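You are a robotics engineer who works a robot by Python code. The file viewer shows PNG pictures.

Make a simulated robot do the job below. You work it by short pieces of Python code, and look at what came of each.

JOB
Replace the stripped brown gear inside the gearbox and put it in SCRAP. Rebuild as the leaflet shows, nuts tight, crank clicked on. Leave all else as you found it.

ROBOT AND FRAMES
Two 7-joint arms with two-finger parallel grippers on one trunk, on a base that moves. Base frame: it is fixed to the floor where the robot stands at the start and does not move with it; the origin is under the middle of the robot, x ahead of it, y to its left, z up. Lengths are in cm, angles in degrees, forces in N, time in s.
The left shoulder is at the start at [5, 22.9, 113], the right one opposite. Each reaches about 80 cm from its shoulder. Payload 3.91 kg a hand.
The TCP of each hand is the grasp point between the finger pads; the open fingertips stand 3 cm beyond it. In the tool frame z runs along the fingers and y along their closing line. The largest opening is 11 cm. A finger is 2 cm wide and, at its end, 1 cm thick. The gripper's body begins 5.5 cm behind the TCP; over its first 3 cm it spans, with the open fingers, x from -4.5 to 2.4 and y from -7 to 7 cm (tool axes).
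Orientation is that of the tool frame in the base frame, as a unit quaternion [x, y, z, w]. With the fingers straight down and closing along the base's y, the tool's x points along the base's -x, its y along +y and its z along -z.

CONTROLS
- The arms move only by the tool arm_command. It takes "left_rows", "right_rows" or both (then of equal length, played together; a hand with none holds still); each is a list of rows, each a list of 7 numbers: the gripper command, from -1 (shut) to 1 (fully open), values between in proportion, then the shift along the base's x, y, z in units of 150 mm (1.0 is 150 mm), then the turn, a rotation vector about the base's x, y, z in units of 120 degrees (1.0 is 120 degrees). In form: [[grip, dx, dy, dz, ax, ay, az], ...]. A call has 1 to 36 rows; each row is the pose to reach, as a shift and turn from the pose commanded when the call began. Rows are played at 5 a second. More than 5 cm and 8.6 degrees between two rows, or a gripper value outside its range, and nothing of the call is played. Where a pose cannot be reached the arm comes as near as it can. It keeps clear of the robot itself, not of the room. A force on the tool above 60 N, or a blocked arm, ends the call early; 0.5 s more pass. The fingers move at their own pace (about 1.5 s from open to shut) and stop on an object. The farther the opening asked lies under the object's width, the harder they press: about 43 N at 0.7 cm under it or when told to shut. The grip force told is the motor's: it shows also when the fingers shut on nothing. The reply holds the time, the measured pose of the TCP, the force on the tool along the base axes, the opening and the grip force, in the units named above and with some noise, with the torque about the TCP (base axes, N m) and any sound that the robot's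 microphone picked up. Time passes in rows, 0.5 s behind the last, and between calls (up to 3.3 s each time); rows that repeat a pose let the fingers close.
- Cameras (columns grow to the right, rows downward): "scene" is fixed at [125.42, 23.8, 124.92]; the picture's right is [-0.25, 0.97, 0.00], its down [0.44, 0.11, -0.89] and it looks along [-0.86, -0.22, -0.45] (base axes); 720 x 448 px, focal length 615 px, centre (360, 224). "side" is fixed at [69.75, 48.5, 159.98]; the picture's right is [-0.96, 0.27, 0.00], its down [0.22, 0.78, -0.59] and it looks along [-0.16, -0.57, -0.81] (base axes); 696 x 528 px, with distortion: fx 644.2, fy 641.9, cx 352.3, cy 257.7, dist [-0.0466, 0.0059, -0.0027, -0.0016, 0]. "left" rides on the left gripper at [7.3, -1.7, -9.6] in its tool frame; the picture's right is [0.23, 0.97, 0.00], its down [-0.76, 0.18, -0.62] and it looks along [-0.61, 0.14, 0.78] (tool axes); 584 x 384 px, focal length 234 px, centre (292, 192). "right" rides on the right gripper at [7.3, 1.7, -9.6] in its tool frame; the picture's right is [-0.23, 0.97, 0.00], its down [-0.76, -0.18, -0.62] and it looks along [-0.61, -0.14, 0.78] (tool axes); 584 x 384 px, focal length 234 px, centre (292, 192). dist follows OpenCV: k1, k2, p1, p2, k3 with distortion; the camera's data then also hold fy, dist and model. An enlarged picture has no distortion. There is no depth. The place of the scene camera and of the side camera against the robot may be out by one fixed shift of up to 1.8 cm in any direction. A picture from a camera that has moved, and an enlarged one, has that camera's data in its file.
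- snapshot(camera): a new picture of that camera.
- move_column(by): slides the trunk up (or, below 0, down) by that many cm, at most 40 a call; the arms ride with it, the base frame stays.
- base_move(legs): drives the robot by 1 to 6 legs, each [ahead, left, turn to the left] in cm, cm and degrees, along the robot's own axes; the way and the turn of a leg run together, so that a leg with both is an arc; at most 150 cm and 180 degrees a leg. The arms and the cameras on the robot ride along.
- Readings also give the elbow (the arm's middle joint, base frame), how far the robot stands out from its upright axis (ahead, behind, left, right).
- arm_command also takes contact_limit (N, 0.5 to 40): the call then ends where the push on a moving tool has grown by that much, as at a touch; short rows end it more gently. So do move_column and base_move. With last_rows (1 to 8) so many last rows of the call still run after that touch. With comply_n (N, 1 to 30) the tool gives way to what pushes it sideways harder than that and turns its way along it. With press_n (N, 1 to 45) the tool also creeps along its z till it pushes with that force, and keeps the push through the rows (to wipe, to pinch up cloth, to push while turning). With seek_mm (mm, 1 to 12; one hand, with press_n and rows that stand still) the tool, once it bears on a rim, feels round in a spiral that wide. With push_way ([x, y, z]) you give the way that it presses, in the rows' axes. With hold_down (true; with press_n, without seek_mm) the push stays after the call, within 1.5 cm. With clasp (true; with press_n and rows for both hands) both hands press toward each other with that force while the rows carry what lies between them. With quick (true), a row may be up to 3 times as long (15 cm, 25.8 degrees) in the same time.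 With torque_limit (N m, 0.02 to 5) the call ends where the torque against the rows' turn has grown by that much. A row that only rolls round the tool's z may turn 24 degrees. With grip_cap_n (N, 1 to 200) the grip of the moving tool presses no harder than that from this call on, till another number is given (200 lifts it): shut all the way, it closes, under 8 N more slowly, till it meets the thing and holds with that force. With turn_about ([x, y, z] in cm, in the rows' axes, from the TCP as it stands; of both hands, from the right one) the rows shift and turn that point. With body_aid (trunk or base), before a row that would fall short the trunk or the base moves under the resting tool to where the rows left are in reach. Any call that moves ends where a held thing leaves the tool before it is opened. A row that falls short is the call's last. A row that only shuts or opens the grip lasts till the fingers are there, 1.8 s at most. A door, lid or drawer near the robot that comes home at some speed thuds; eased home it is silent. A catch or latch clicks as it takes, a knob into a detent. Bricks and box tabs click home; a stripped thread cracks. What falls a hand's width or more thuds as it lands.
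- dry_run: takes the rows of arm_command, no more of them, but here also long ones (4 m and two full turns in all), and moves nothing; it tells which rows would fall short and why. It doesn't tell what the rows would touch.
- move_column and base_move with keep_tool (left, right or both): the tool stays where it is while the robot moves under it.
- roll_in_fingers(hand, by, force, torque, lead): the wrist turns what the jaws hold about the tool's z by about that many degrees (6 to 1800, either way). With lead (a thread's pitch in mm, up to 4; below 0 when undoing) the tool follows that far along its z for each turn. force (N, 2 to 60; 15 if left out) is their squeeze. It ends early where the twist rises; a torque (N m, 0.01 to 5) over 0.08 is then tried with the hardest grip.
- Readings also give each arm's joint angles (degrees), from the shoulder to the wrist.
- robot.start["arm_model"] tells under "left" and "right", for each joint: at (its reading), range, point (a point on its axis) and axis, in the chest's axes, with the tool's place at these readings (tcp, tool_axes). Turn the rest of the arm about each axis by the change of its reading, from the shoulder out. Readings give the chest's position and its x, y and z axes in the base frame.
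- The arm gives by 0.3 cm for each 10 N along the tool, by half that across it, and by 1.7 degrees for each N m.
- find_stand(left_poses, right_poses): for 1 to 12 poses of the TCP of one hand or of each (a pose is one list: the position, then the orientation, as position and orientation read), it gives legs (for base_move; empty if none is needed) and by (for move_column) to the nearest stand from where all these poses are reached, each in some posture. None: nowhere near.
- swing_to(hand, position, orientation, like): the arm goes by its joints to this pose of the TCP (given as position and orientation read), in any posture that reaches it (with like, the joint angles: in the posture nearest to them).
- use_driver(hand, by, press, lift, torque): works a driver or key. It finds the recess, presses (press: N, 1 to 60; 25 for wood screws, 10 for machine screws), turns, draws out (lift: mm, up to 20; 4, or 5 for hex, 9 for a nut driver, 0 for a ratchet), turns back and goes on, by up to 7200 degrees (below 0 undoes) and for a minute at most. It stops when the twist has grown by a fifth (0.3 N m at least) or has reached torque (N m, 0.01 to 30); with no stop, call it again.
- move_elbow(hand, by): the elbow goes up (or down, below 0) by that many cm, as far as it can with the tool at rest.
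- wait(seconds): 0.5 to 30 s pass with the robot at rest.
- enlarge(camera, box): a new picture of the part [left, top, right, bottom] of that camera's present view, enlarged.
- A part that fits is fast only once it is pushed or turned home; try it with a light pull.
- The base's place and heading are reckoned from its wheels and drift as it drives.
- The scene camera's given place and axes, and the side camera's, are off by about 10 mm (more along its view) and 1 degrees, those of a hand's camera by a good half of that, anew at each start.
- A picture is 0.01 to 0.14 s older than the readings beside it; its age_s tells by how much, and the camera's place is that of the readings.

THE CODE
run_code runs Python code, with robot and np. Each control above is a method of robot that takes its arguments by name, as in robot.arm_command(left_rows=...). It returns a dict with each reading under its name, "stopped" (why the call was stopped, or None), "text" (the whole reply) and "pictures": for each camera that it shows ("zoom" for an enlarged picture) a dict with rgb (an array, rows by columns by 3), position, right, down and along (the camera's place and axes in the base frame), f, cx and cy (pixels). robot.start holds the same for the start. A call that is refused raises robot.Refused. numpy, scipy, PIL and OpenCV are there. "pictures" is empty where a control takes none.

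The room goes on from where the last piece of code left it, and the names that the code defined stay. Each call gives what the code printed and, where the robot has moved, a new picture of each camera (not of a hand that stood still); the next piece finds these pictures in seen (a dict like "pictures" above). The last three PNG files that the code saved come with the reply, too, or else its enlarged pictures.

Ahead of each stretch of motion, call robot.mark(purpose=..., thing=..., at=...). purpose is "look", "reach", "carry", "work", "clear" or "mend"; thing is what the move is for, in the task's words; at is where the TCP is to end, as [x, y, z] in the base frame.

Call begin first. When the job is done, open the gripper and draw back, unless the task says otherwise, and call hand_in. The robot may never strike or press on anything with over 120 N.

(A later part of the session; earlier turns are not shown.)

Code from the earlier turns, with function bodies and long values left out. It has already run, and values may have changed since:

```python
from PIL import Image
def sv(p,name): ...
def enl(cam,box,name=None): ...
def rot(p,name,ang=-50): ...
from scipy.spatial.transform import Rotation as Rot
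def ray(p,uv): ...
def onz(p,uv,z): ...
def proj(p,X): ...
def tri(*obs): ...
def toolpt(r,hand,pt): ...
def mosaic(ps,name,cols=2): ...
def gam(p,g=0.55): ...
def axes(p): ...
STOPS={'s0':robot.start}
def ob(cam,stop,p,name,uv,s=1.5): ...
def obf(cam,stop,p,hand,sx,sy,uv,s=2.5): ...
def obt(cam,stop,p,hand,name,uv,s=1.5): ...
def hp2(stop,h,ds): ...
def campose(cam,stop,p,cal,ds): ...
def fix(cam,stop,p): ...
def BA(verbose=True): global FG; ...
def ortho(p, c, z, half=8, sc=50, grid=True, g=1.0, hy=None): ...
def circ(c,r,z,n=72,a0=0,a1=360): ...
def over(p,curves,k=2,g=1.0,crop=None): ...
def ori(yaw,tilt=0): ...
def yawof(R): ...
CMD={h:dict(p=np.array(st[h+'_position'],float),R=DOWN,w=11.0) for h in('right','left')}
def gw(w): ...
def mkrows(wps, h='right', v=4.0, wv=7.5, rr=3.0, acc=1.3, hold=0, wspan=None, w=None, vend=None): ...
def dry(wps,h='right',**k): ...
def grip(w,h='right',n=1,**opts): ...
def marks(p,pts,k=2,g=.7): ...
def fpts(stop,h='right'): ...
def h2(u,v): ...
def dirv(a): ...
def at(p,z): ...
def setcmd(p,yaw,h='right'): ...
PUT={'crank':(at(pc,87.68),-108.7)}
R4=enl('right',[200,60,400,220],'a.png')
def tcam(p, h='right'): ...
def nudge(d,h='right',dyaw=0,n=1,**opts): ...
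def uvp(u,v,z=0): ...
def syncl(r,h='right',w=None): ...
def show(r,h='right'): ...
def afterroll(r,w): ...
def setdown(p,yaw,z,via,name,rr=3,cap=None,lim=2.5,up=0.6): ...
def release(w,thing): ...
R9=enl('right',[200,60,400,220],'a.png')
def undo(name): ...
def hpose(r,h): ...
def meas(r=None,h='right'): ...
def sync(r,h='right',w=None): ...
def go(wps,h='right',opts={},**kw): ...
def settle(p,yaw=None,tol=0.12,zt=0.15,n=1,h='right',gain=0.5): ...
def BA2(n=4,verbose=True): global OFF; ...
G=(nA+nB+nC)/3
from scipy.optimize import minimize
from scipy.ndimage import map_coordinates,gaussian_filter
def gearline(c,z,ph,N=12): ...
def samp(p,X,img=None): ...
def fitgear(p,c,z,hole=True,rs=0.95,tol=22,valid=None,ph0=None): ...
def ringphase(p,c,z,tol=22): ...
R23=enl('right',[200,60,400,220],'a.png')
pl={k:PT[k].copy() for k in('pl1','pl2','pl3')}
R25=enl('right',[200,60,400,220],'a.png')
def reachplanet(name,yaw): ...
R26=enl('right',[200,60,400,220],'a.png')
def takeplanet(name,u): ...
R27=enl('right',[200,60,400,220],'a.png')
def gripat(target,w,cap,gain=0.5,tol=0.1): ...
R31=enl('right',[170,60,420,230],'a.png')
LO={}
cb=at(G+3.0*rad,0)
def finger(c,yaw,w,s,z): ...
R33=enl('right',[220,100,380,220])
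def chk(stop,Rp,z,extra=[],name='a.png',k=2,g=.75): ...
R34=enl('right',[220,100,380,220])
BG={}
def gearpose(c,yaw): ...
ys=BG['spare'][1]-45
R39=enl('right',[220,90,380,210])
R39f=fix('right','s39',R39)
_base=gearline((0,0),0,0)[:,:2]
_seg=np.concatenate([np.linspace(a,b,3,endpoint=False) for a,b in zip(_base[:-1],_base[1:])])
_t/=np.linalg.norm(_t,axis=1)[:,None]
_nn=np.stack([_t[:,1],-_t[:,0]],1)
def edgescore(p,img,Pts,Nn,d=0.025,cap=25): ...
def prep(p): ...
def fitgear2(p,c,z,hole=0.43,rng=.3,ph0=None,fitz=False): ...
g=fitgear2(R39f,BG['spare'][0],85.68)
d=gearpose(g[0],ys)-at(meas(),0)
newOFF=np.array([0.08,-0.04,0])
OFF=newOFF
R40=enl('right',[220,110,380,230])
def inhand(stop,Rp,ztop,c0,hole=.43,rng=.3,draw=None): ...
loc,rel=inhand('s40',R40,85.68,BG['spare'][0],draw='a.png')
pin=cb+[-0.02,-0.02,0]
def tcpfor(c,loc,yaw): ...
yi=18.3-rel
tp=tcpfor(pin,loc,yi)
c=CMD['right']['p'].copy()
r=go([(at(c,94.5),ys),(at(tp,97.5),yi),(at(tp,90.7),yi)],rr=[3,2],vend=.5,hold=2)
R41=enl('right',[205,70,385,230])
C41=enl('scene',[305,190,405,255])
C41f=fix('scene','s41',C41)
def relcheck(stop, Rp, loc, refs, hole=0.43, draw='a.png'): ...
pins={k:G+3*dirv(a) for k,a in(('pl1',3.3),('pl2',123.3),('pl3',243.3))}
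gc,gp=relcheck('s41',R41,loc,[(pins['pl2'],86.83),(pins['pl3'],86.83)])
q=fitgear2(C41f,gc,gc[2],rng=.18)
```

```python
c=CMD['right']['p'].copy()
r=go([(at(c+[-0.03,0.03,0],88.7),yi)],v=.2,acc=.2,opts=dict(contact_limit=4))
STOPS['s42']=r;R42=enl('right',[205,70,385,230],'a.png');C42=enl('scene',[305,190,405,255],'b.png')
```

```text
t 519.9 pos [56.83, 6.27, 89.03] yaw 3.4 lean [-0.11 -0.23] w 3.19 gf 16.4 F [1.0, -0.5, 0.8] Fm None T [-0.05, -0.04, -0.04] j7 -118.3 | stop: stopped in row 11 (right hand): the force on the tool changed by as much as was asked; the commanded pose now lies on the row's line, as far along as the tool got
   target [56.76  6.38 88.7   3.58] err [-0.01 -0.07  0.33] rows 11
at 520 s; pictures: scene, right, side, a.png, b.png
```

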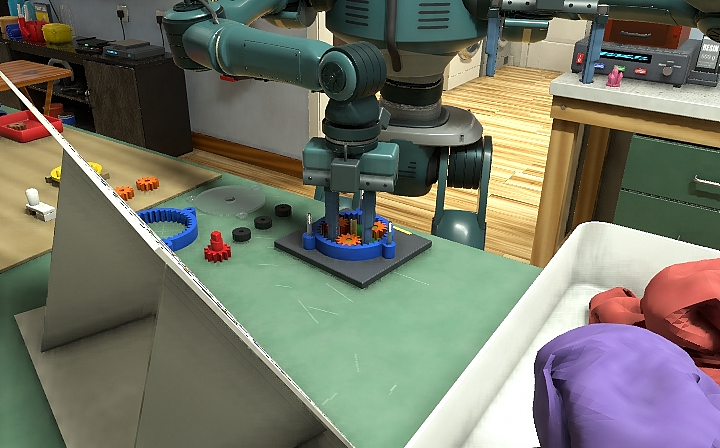

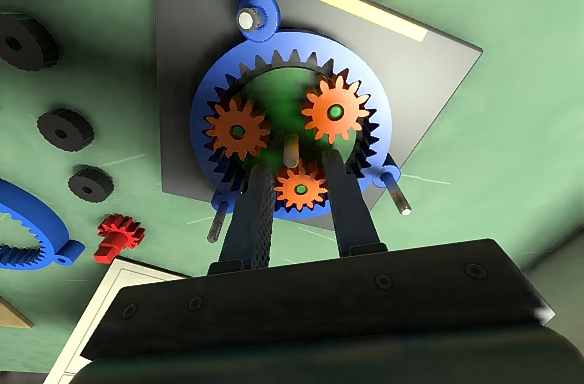

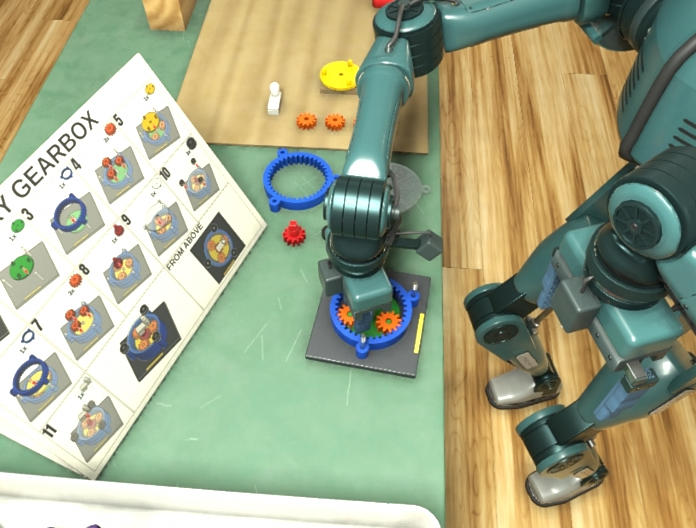

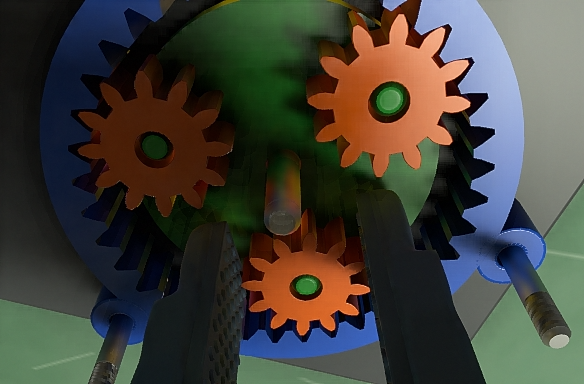

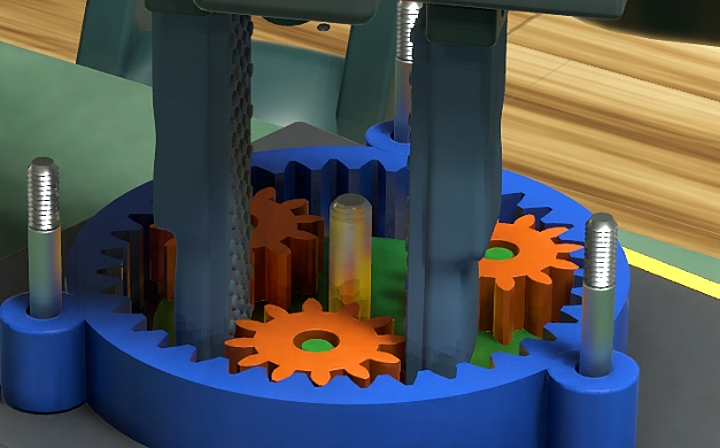

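```python
release(3.72,'spare orange gear')
c=CMD['right']['p'].copy()
r=go([(at(c,90.5),yi)],v=.5,acc=.5,opts=dict(contact_limit=4))
assert not r['stopped']
pcar=PUT['carrier'][0]+[.07,.03,0]
robot.mark(purpose='reach',thing='yellow carrier',at=at(pcar,88.8).tolist())
c=CMD['right']['p'].copy()
r=go([(at(c,96.5),yi),(at(pcar,95),-18.7),(at(pcar,90.3),-18.7)],rr=[2,2.5],vend=.6,w=8.8,wspan=(.2,.6),hold=1)
STOPS['s43']=r;R43=enl('right',[190,70,410,230])
def fitmodel(p,curves,x0,rng=(.2,.2,2),step=(.07,.07,1.),d=.03):
    # curves: list of (cx,cy,r,z) in the part's frame; x=(x,y,angle)
    img=prep(p);S=[];N=[]
    for cx,cy,r_,z in curves:
        h=circ((0,0),1,0,int(max(40,30*r_)))[:-1,:2];S.append(np.c_[h*r_+[cx,cy],np.full(len(h),z)]);N.append(np.c_[h,np.zeros(len(h))])
    S=np.vstack(S);N=np.vstack(N)
    def tf(x):
        R=Rot.from_euler('z',x[2]*20,degrees=True).as_matrix(); return S@R.T+[x[0],x[1],0],N@R.T
    def sc(x,d): return -edgescore(p,img,*tf(x),d).mean()
    gr=[np.arange(-a,a+1e-6,s) for a,s in zip(rng,step)]
    cand=sorted((sc((x0[0]+a,x0[1]+b,(x0[2]+c)/20),d*1.5),(x0[0]+a,x0[1]+b,(x0[2]+c)/20)) for a in gr[0] for b in gr[1] for c in gr[2])[:4]
    res=[]
    for _,x in cand:
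        x=np.array(x);s=minimize(lambda x:sc(x,d*.7),x,method='Nelder-Mead',options=dict(initial_simplex=np.vstack([x,x+np.eye(3)*.03]),xatol=1e-3,fatol=1e-5));res.append((s.fun,s.x))
    f,x=min(res,key=lambda q:q[0]); x=np.array([x[0],x[1],x[2]*20])
    cv=[circ(at(x,0)+Rot.from_euler('z',x[2],degrees=True).apply([cx,cy,0]),r_,z) for cx,cy,r_,z in curves]
    return x,round(-f,2),cv
def carmodel(z,hole=True):
    m=[(0,0,3.8,z)]+([(0,0,.43,z)] if hole else [])
    for a in(0,120,240): m+=[(*(3*dirv(a))[:2],.4,z),(*(3*dirv(a))[:2],.4,z+.9),(*(3*dirv(a))[:2],.27,z+1.1)]
    return m
ims=[]
for stp,P_,z,x0 in (('s31',R31,87.42+93.35-89.99,(54.8,6.2,3.3)),('s43',R43,86.25,(pcar[0],pcar[1],-18.7))):
    p=fix('right',stp,P_);x,s,cv=fitmodel(p,carmodel(z),x0,rng=(.28,.28,3));t,R=hp2(stp,'right',{})
    print(stp,x,s,'in hand',R.T@(at(x,z)-t),'rel',x[2]-yawof(Rot.from_matrix(R)));ims.append(over(p,cv,k=1,g=.8))
mosaic(ims,'a.png'); xcar=x
S43=enl('side',[313,260,429,350]);S43f=fix('side','s43',S43);cv=[]
for n in pins:
    c,ph,s=fitgear(S43f,pins[n],86.83); d=c-G; LO[n]=(c,ph); print(n,c,ph,s,'orbit',np.hypot(*d[:2]),np.degrees(np.arctan2(d[1],d[0]))); cv.append(gearline(c,86.83,ph))
Image.fromarray(over(S43f,cv,k=2,crop=(100,80,600,500))).save('b.png')
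```

```text
t 521.1 pos [56.81, 6.28, 89.02] yaw 3.4 lean [-0.11 -0.23] w 3.69 gf 0.0 F [0.4, -0.2, -0.5] Fm [-0.18, -0.04, 0.29] T [-0.02, 0.0, -0.02] j7 -118.2 | stop: None
t 522.1 pos [56.98, 6.43, 90.38] yaw 3.4 lean [-0.11 -0.23] w 3.69 gf 0.1 F [0.2, -0.1, -0.1] Fm None T [0.03, -0.01, 0.01] j7 -118.0 | stop: None
   target [56.77  6.38 90.5   3.58] err [ 0.13  0.09 -0.12] rows 3
t 526.4 pos [46.07, -42.42, 90.19] yaw -18.4 lean [ 0.17 -0.38] w 8.8 gf 0.0 F [-0.6, -0.8, -0.2] Fm None T [0.0, 0.0, 0.0] j7 -143.7 | stop: None
   target [ 46.04 -42.29  90.3  -18.7 ] err [-0.05 -0.09 -0.11] rows 20
s31 [54.78  6.18  4.29] 0.69 in hand [ 0.05 -0.01  2.57] rel 1.085288265356814
s43 [ 46.01 -42.29 -17.65] 0.72 in hand [0.03 0.12 3.94] rel 0.7695336366819703
pl1 [57.77  6.42 86.83] 18.40927009081749 0.82 orbit 2.9275492791289013 2.382775316197404
pl2 [53.21  8.8  86.83] 19.443919215657687 0.82 orbit 2.986886715897754 123.1967126923377
pl3 [53.45  3.64 86.83] 22.012742478302812 0.8 orbit 3.0015334721467335 -117.71092806370449
at 526 s; pictures: scene, right, side, a.png, b.png
```

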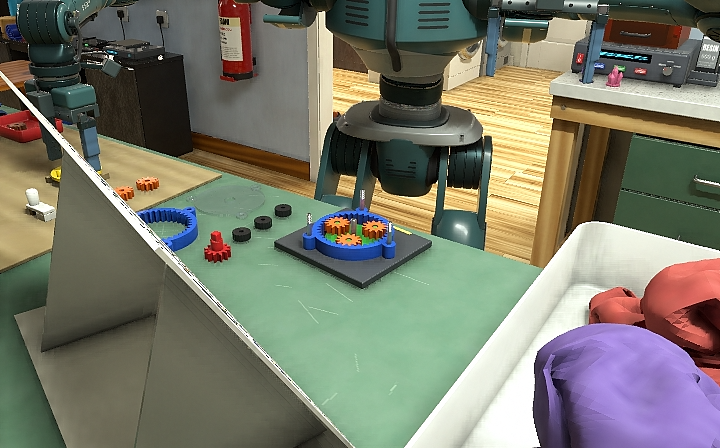

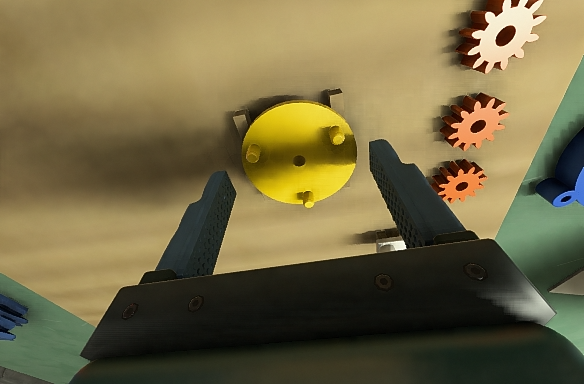

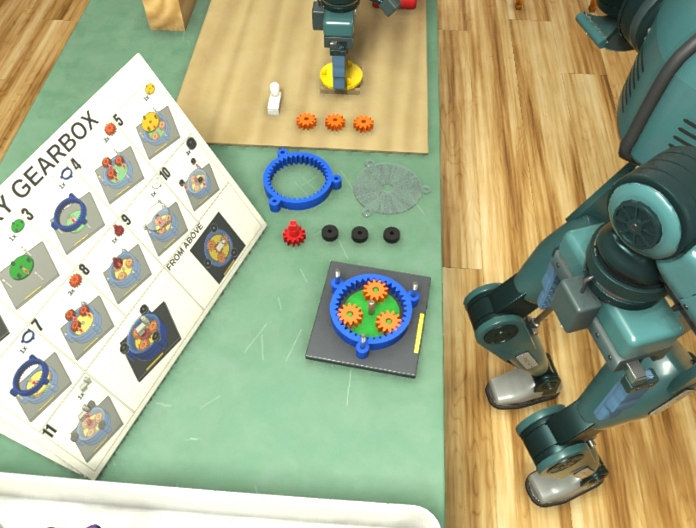

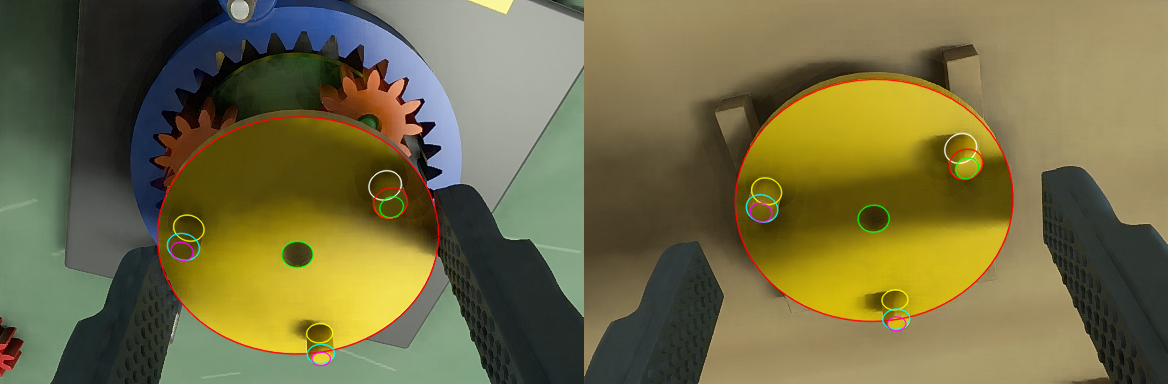

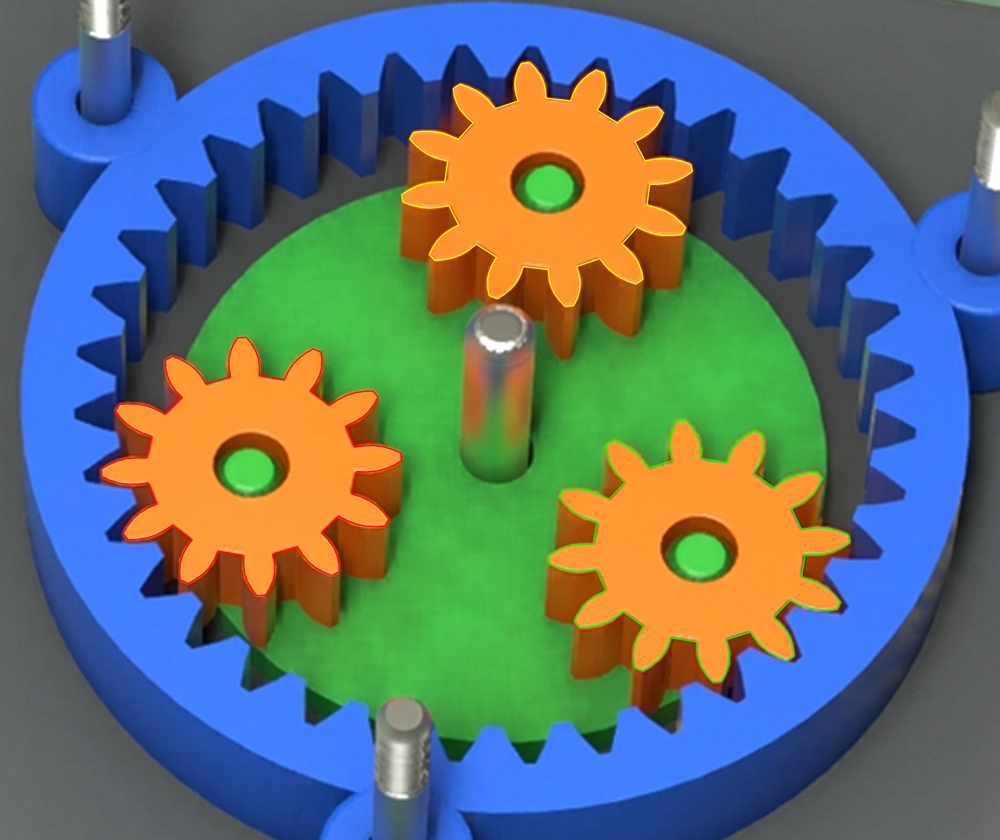

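```python
d=at(xcar,0)-at(meas(),0); c=CMD['right']['p'].copy()
r=go([(at(c+0.6*d,88.83),-18.7)],v=.6,acc=.5,vend=.4,opts=dict(contact_limit=4))
r=grip(6.7,grip_cap_n=25)
STOPS['s44']=r;R44=enl('right',[190,70,410,230])
p=fix('right','s44',R44);x,s,cv=fitmodel(p,carmodel(86.25),xcar,rng=(.21,.21,2));t,R=hp2('s44','right',{})
locC=R.T@(at(x,86.25)-t);relC=x[2]-yawof(Rot.from_matrix(R));print(x,s,locC,relC)
assert 7.3<r['right_width']<7.8 and s>.5
yi=0.2-relC; tp=tcpfor(G,locC,yi)
robot.mark(purpose='carry',thing='yellow carrier',at=at(tp,90.0).tolist())
c=CMD['right']['p'].copy()
r=go([(at(c,95),-18.7),(at(tp,98),yi),(at(tp,93.3),yi)],rr=[3,1.8],vend=.5,hold=2)
STOPS['s45']=r;R45=enl('right',[170,20,420,230]);C45=enl('scene',[300,180,410,250])
```

```text
t 527.4 pos [46.07, -42.34, 88.79] yaw -18.4 lean [ 0.08 -0.24] w 8.8 gf 0.2 F [-0.9, 0.0, 0.0] Fm None T [-0.02, 0.0, -0.02] j7 -143.6 | stop: None
   target [ 46.04 -42.26  88.83 -18.7 ] err [-0.05 -0.04 -0.04] rows 3
t 528.5 pos [46.06, -42.33, 88.79] yaw -18.4 lean [ 0.08 -0.24] w 7.51 gf 25.2 F [-0.5, -0.2, 0.2] Fm [0.34, 0.2, 0.2] T [-0.02, -0.01, 0.02] j7 -143.6 | stop: None
[ 46.01 -42.33 -17.53] 0.72 [-0.03 -0.02  2.54] 0.8851651756857812
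t 533.0 pos [54.79, 6.36, 93.35] yaw -0.5 lean [-0.23 -0.34] w 7.5 gf 24.5 F [-0.2, -0.2, 0.3] Fm [-0.16, 0.09, -0.7] T [0.0, -0.01, -0.02] j7 -109.3 | stop: None
   target [54.81  6.32 93.3  -0.69] err [-0.1   0.08  0.05] rows 22
at 533 s; pictures: scene, right, side, 283_zoom.png, 285_zoom.png, 286_zoom.png
```

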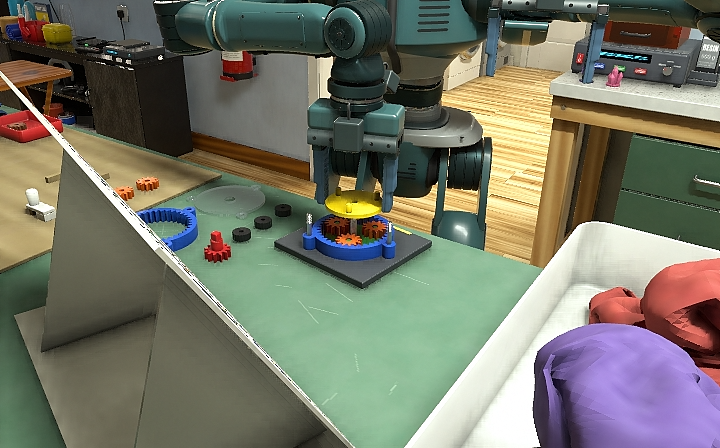

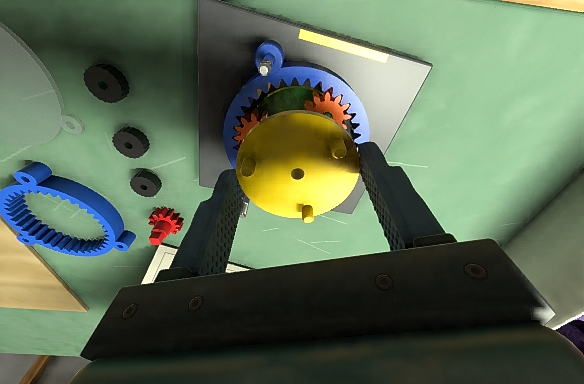

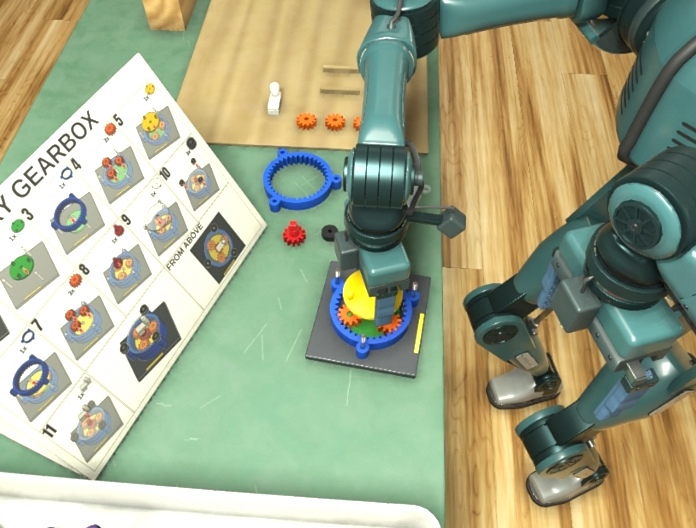

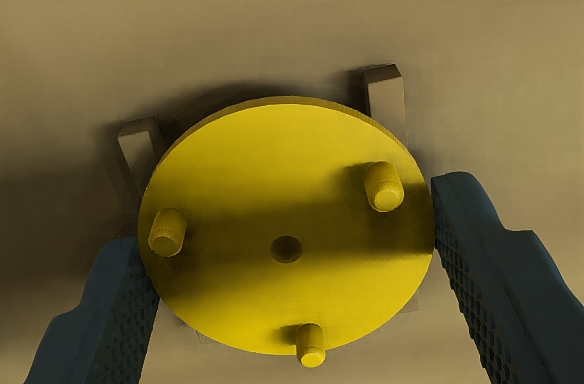

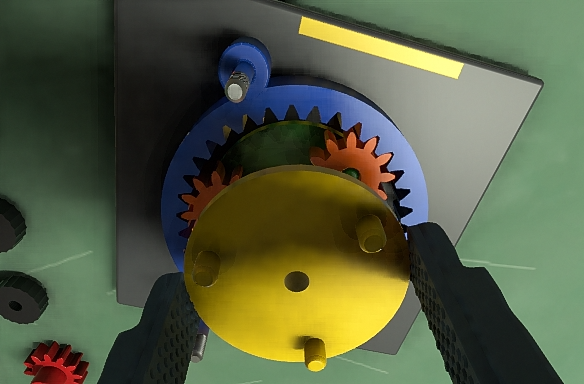

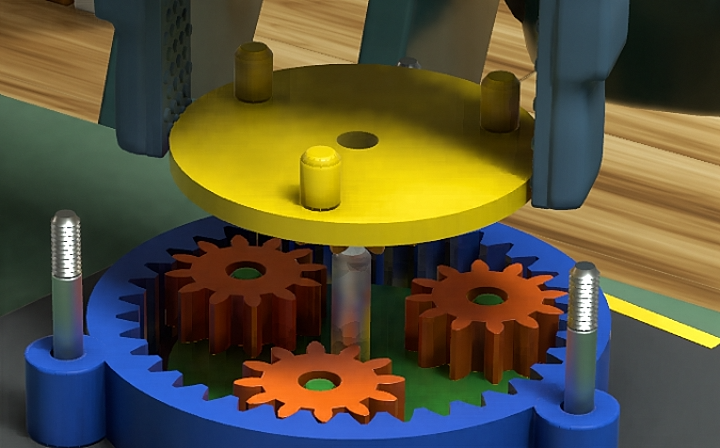

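```python
t,R=hp2('s45','right',{}); top=t+R@locC
p=fix('right','s45',R45);x,s,cv=fitmodel(p,carmodel(top[2]),(top[0],top[1],0.2));print('hand',x,s,R.T@(at(x,top[2])-t))
xr,sr,cvr=fitmodel(p,[(0,0,5.4,86.9),(*(6*dirv(180))[:2],.83,86.9),(*(6*dirv(180))[:2],.18,90.02)],(G[0],G[1],3.2),rng=(.21,.21,0));print('ring',xr,sr,xr[:2]-G[:2])
print('off',x[:2]-xr[:2])
Image.fromarray(over(p,cv+cvr,k=2,g=.8)).save('a.png')
p=fix('scene','s45',C45);x2,s2,cv=fitmodel(p,carmodel(top[2]),(top[0],top[1],0.2));print('scene',x2,s2,x2[:2]-G[:2])
Image.fromarray(over(p,cv,k=2,g=.8)).save('b.png')
```

```text
hand [54.72  6.37  0.44] 0.66 [-0.02 -0.01  2.54]
ring [54.81  6.27  2.87] 0.6 [-0.03 -0.03]
off [-0.09  0.11]
scene [54.8   6.38  0.46] 0.59 [-0.04  0.08]
at 533 s; pictures: a.png, b.png
```

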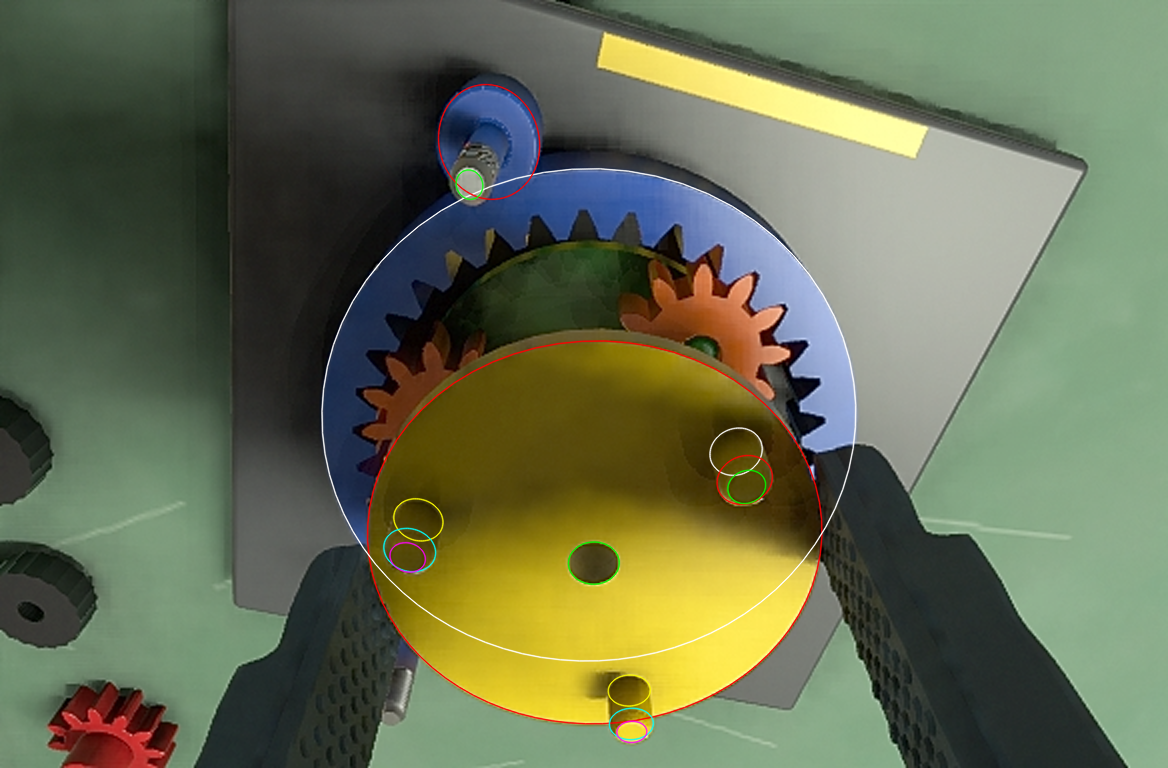

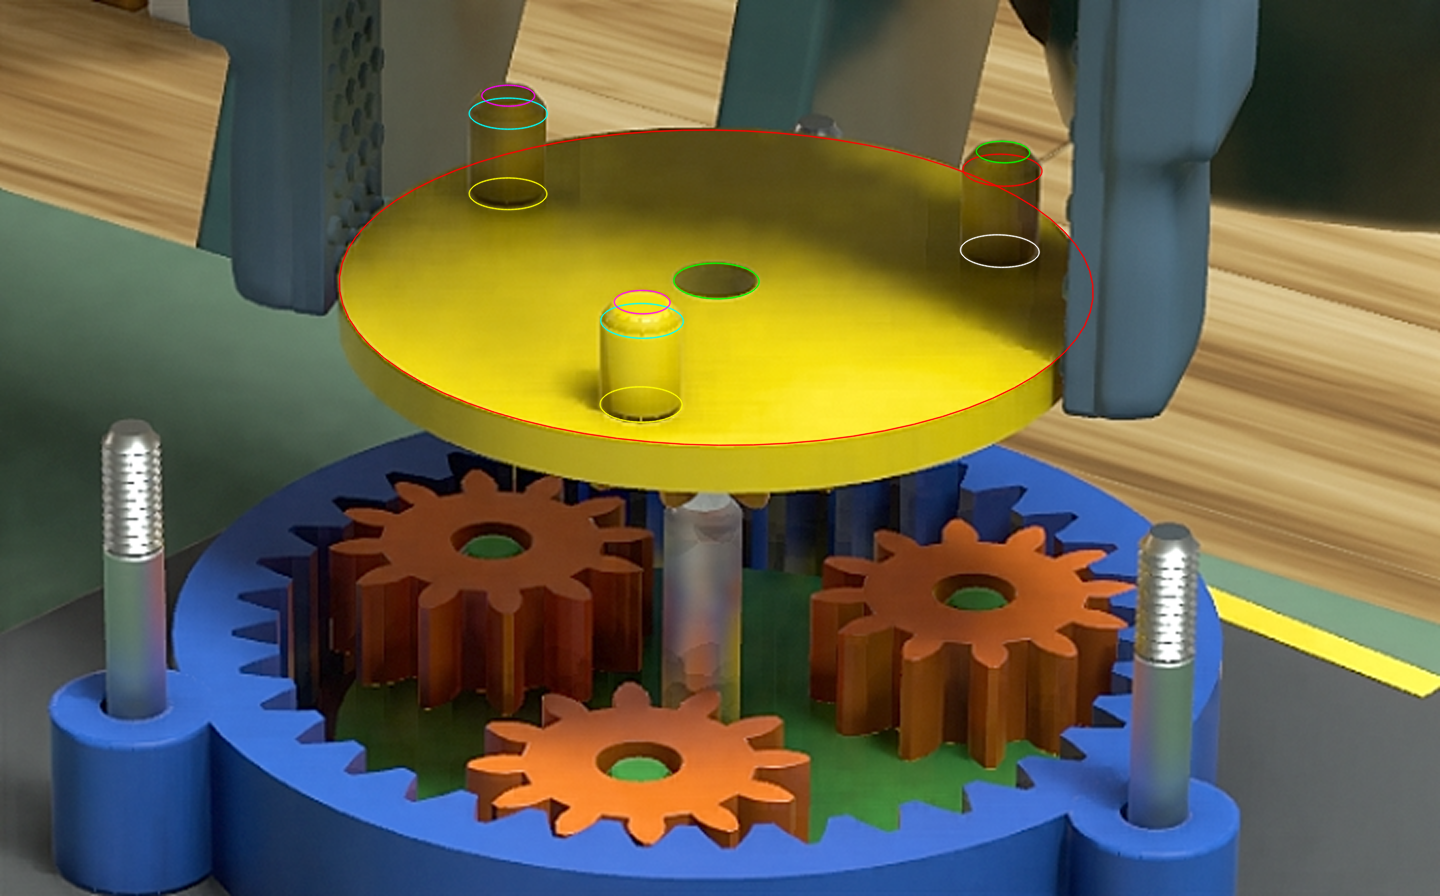

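```python
c=CMD['right']['p'].copy()+[0.04,-0.06,0]
r=go([(at(c,93.05),yi),(at(c,89.65),yi)],v=.22,acc=.22,rr=.05,opts=dict(contact_limit=4))
STOPS['s46']=r;R46=enl('right',[170,50,420,230],'a.png');C46=enl('scene',[300,185,410,255],'b.png')
```

```text
t 537.1 pos [54.82, 6.18, 90.0] yaw -0.6 lean [-0.34 -0.23] w 7.5 gf 24.8 F [-0.3, -0.2, 0.8] Fm None T [0.05, 0.0, -0.02] j7 -109.9 | stop: stopped in row 17 (right hand): the force on the tool changed by as much as was asked; the commanded pose now lies on the row's line, as far along as the tool got
   target [54.82  6.29 89.65 -0.69] err [-0.08 -0.07  0.35] rows 17
at 537 s; pictures: scene, right, side, a.png, b.png
```

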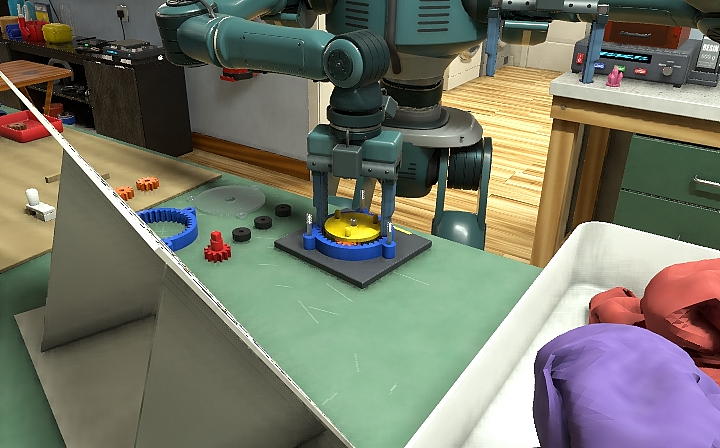

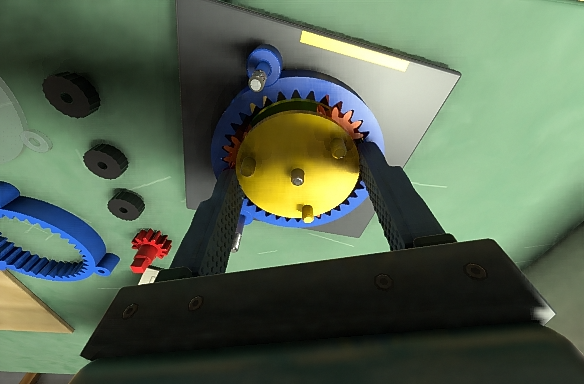

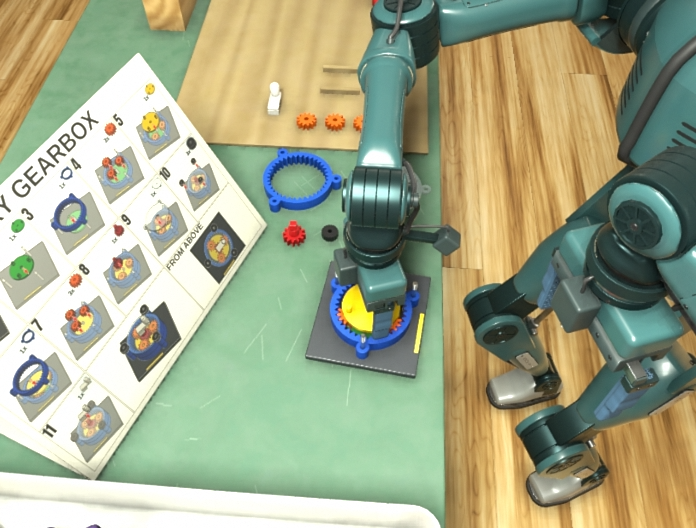

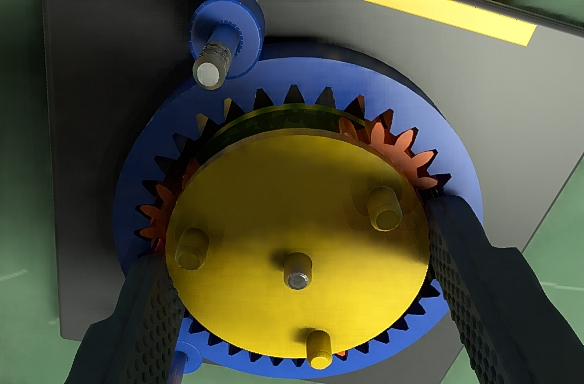

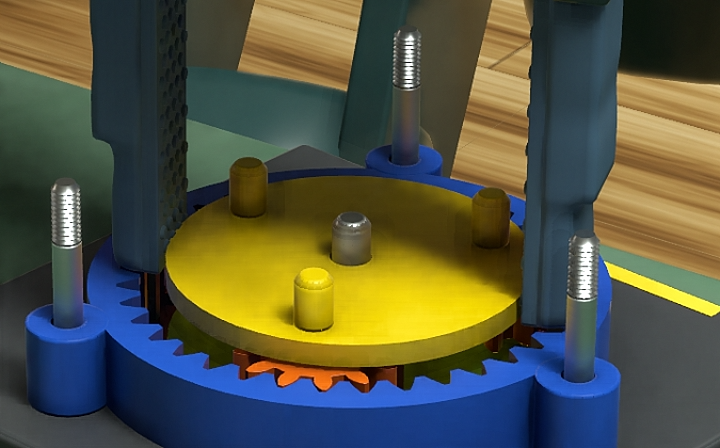

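```python
def ringmodel(z,hole=.35):
    m=[(0,0,5.4,z)]
    for a in(180,60,-60): m+=[(*(6*dirv(a))[:2],.83,z),(*(6*dirv(a))[:2],hole,z)]
    return m
Sr=enl('side',[250,135,355,225]);Srf=fix('side','s46',Sr)
pr=PUT['ring'][0]
xr,s,cv=fitmodel(Srf,ringmodel(85.85),(pr[0],pr[1],-18.7),rng=(.35,.35,2));print(xr,s,pr)
Image.fromarray(over(Srf,cv,k=1)).save('b.png')
release(8.7,'yellow carrier')
yr=xr[2]; p0=at(xr,0)-2.5*dirv(yr)
robot.mark(purpose='reach',thing='upper ring gear',at=at(xr,87.5).tolist())
c=CMD['right']['p'].copy()
r=go([(at(c,96.5),yi),(at(p0,94.5),yr),(at(p0,89.5),yr)],rr=[2,2.2],vend=.6,acc=1,w=11,wspan=(.35,.65),hold=1)
STOPS['s47']=r;R47=enl('right',[170,50,430,250]);p=fix('right','s47',R47)
xr2,s,cv=fitmodel(p,ringmodel(85.85),xr,rng=(.28,.28,1));t,R=hp2('s47','right',{});print(xr2,s,R.T@(at(xr2,85.85)-t))
Image.fromarray(over(p,cv,k=2,g=.8)).save('a.png')
```

```text
[ 58.88 -20.25 -18.46] 0.82 [ 58.79 -20.59  87.43]
t 537.6 pos [54.82, 6.19, 90.0] yaw -0.6 lean [-0.34 -0.23] w 8.71 gf 0.3 F [0.6, 1.4, -0.6] Fm [-0.41, -0.13, 0.03] T [0.02, -0.02, -0.01] j7 -109.9 | stop: None
t 540.9 pos [56.62, -19.53, 89.44] yaw -18.5 lean [-0.23  0.04] w 10.96 gf 0.1 F [-0.3, 0.5, 0.3] Fm None T [0.02, -0.03, 0.03] j7 -115.1 | stop: None
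   target [ 56.51 -19.46  89.5  -18.46] err [ 0.03 -0.03 -0.06] rows 15
[ 58.71 -20.46 -18.64] 0.66 [-2.38 -0.23  3.58]
at 541 s; pictures: scene, right, side, b.png, a.png
```

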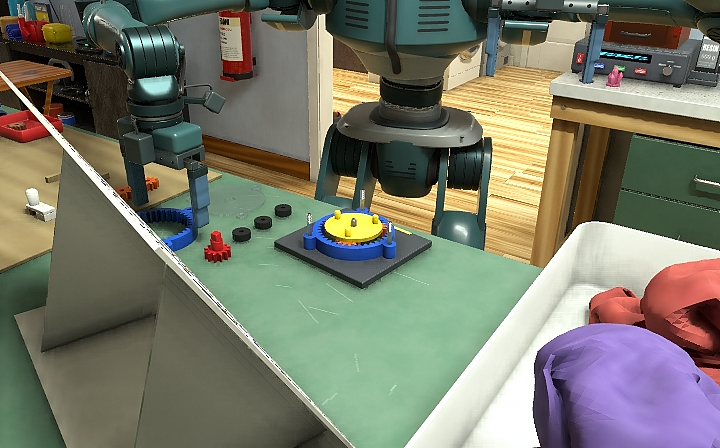

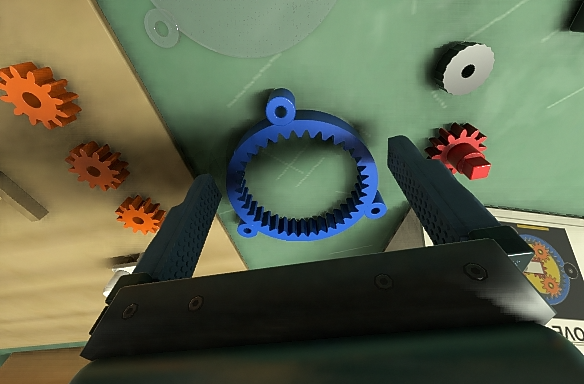

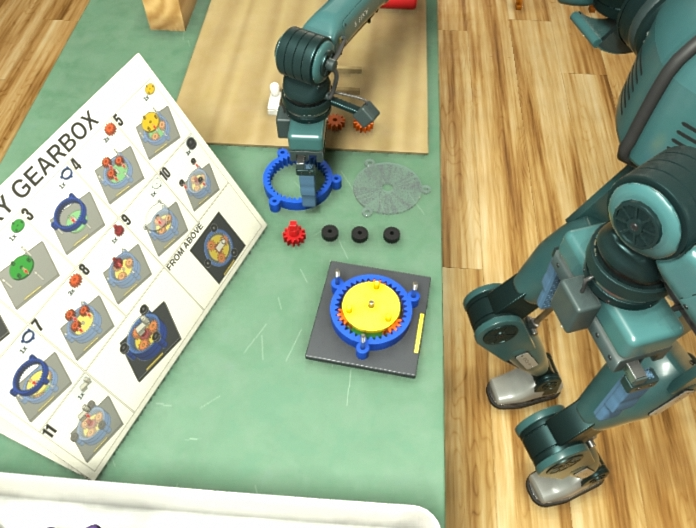

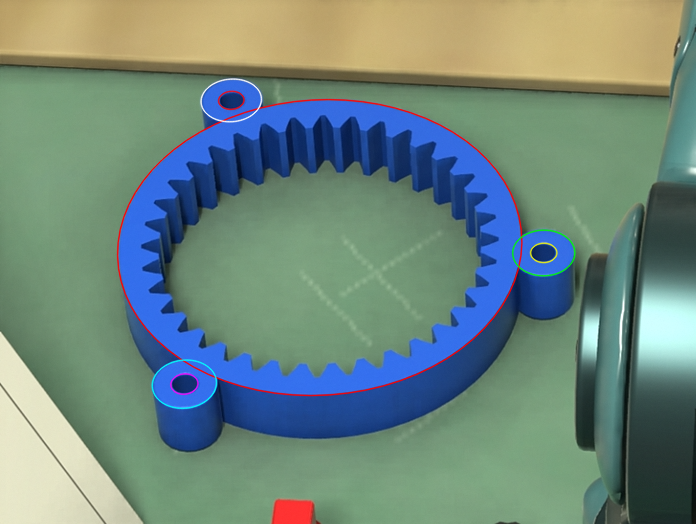

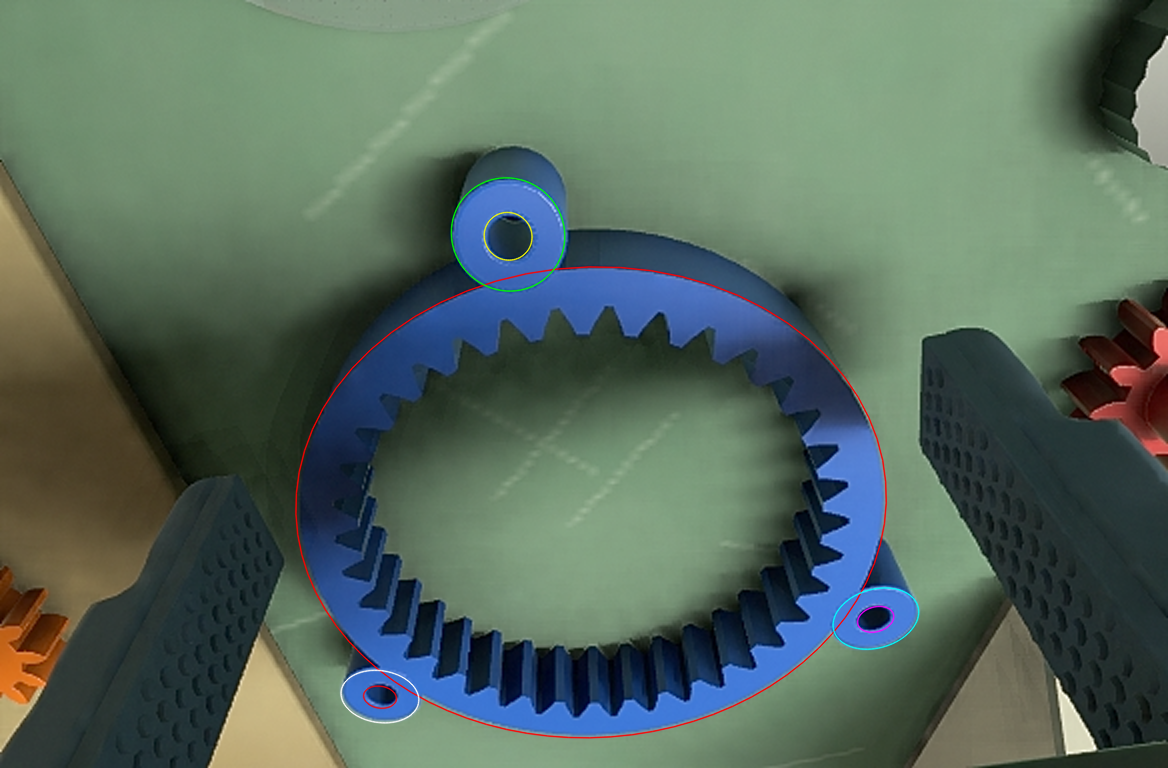

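```python
best=max(((fitmodel(p,ringmodel(z),xr2,rng=(.14,.07,0))[:2],z) for z in np.arange(85.6,86.01,.05)),key=lambda q:q[0][1]);print(best)
xr2=best[0][0];zr=best[1]
c=CMD['right']['p'].copy(); d=at(xr2,0)-at(meas(),0); tgt=c+d; print(d)
r=go([(at(tgt-2.4*dirv(yr),89.1),yr),(at(tgt-2.4*dirv(yr),87.6),yr),(at(tgt,87.6),yr)],rr=[.1,.6],v=.5,acc=.4,vend=.3,opts=dict(contact_limit=4))
assert not r['stopped']
r=grip(10.0,grip_cap_n=25)
STOPS['s48']=r;R48=enl('right',[170,30,430,250]);p=fix('right','s48',R48);t,R=hp2('s48','right',{})
best=max(((fitmodel(p,ringmodel(z),xr2,rng=(.21,.21,1)),z) for z in np.arange(85.65,86.01,.07)),key=lambda q:q[0][1])
(x,s,cv),z=best;locR=R.T@(at(x,z)-t);relR=x[2]-yawof(Rot.from_matrix(R));print(x,z,s,locR,relR)
Image.fromarray(over(p,cv,k=2,g=.8)).save('a.png')
```

```text
((array([ 58.8 , -20.49, -18.69]), np.float64(0.8)), np.float64(85.69999999999999))
[ 2.26 -1.    0.  ]
t 543.2 pos [58.86, -20.54, 87.61] yaw -18.5 lean [-0.23  0.04] w 10.96 gf 0.0 F [0.5, 0.9, -0.3] Fm None T [-0.01, -0.01, 0.03] j7 -119.8 | stop: None
   target [ 58.78 -20.47  87.6  -18.46] err [ 0.   -0.03  0.01] rows 9
t 543.9 pos [58.83, -20.54, 87.59] yaw -18.4 lean [-0.06 -0.34] w 10.73 gf 25.2 F [-0.1, -0.3, 0.8] Fm [0.28, -0.19, 0.13] T [0.06, -0.02, -0.02] j7 -119.6 | stop: None
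[ 58.75 -20.52 -18.22] 85.72 0.79 [ 0.   -0.01  1.87] 0.1997918262585756
at 544 s; pictures: scene, right, side, a.png
```

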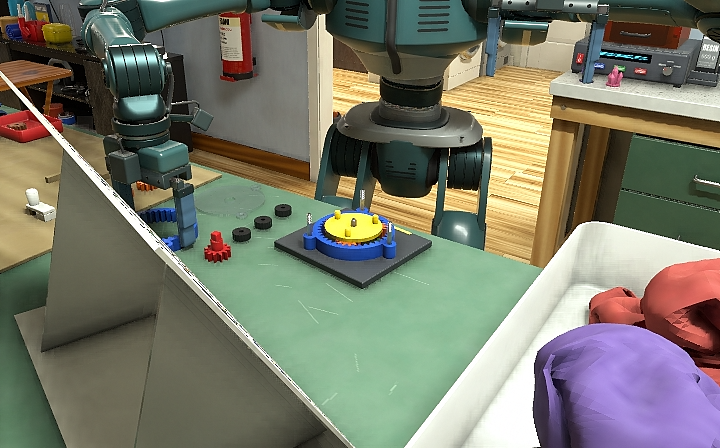

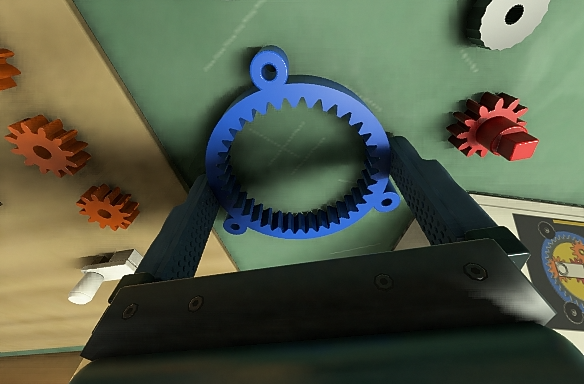

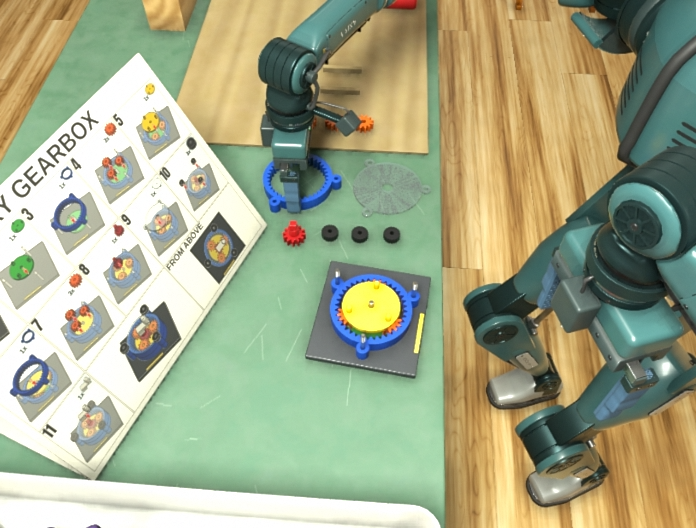

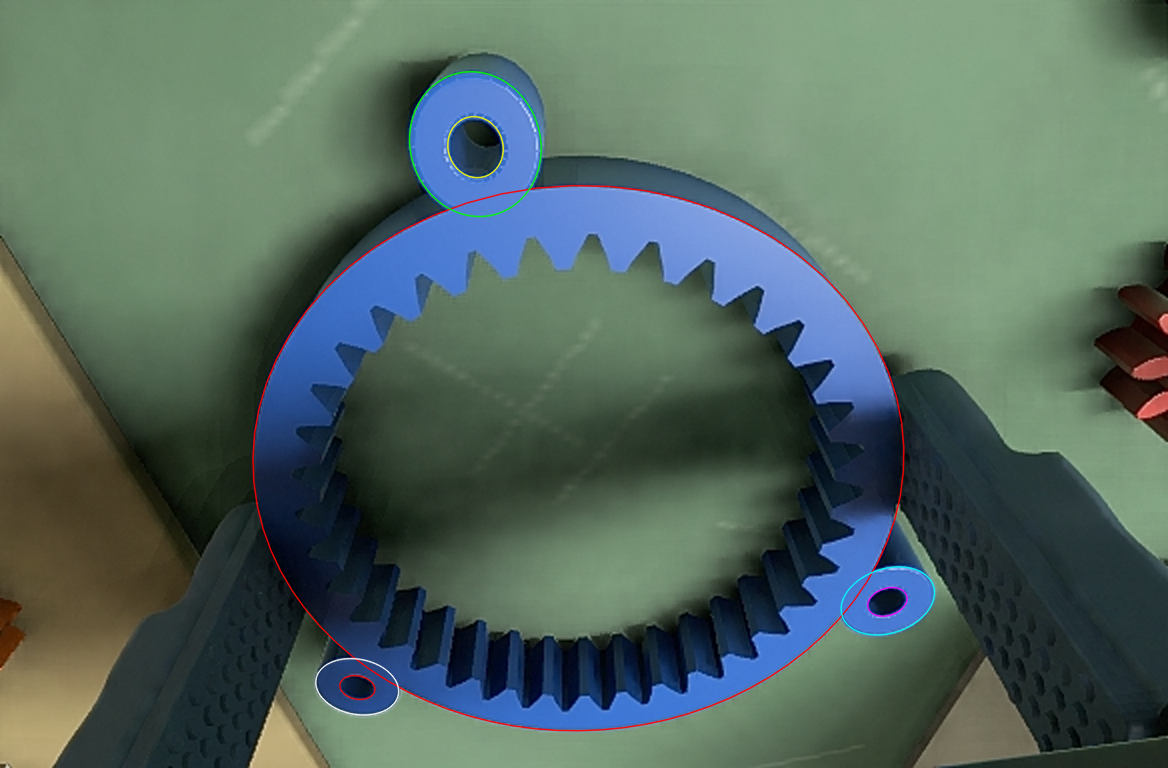

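```python
yi=3.2-relR; tp=tcpfor(G,locR,yi)
robot.mark(purpose='carry',thing='upper ring gear',at=at(tp,90.55).tolist())
c=CMD['right']['p'].copy()
r=go([(at(c,94),yr),(at(c+[-2,7,0],97.5),-14),(at(tp,97.5),yi),(at(tp,94.15),yi)],rr=[2,3,1.6],vend=.5,hold=2)
STOPS['s49']=r;R49=enl('right',[170,20,430,250]);C49=enl('scene',[290,170,415,250])
def align(stop,Rp,Cp,loc,model,refs,ang):
    t,R=hp2(stop,'right',{}); top=t+R@loc
    p=fix('right',stop,Rp);x,s,cv=fitmodel(p,model(top[2]),(top[0],top[1],ang),rng=(.14,.14,1));print('hand',x,s,R.T@(at(x,top[2])-t))
    xr,sr,cvr=fitmodel(p,*refs,rng=(.21,.21,0));print('ref',xr,sr,'off',x[:2]-xr[:2]+np.array(refs[1][:2])-G[:2])
    Image.fromarray(over(p,cv+cvr,k=2,g=.8)).save('a.png')
    p=fix('scene',stop,Cp);x2,s2,cv=fitmodel(p,model(top[2]),(top[0],top[1],ang));print('scene',x2,s2,'off',x2[:2]-G[:2])
    Image.fromarray(over(p,cv,k=2,g=.8)).save('b.png')
    return x,xr,x2
p=fix('side','s46',enl('side',[313,252,429,368]))
x,xr,x2=align('s49',R49,C49,locR,ringmodel,(carmodel(87.42,False)+[(0,0,.25,88.35)],(G[0],G[1],0.3)),3.2)
```

```text
t 547.2 pos [55.05, 6.48, 94.17] yaw 2.9 lean [-0.34 -0.24] w 10.7 gf 24.8 F [-0.5, 0.0, -1.2] Fm [0.13, 0.24, -0.57] T [0.01, 0.0, 0.04] j7 -113.0 | stop: None
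   target [54.85  6.31 94.15  3.  ] err [0.12 0.21 0.02] rows 16
hand [54.96  6.51  2.94] 0.77 [0.   0.   1.87]
ref [54.83  6.37  0.28] 0.66 off [0.13 0.15]
scene [55.03  6.44  3.32] 0.7 off [0.18 0.14]
at 547 s; pictures: scene, right, side, a.png, b.png
```

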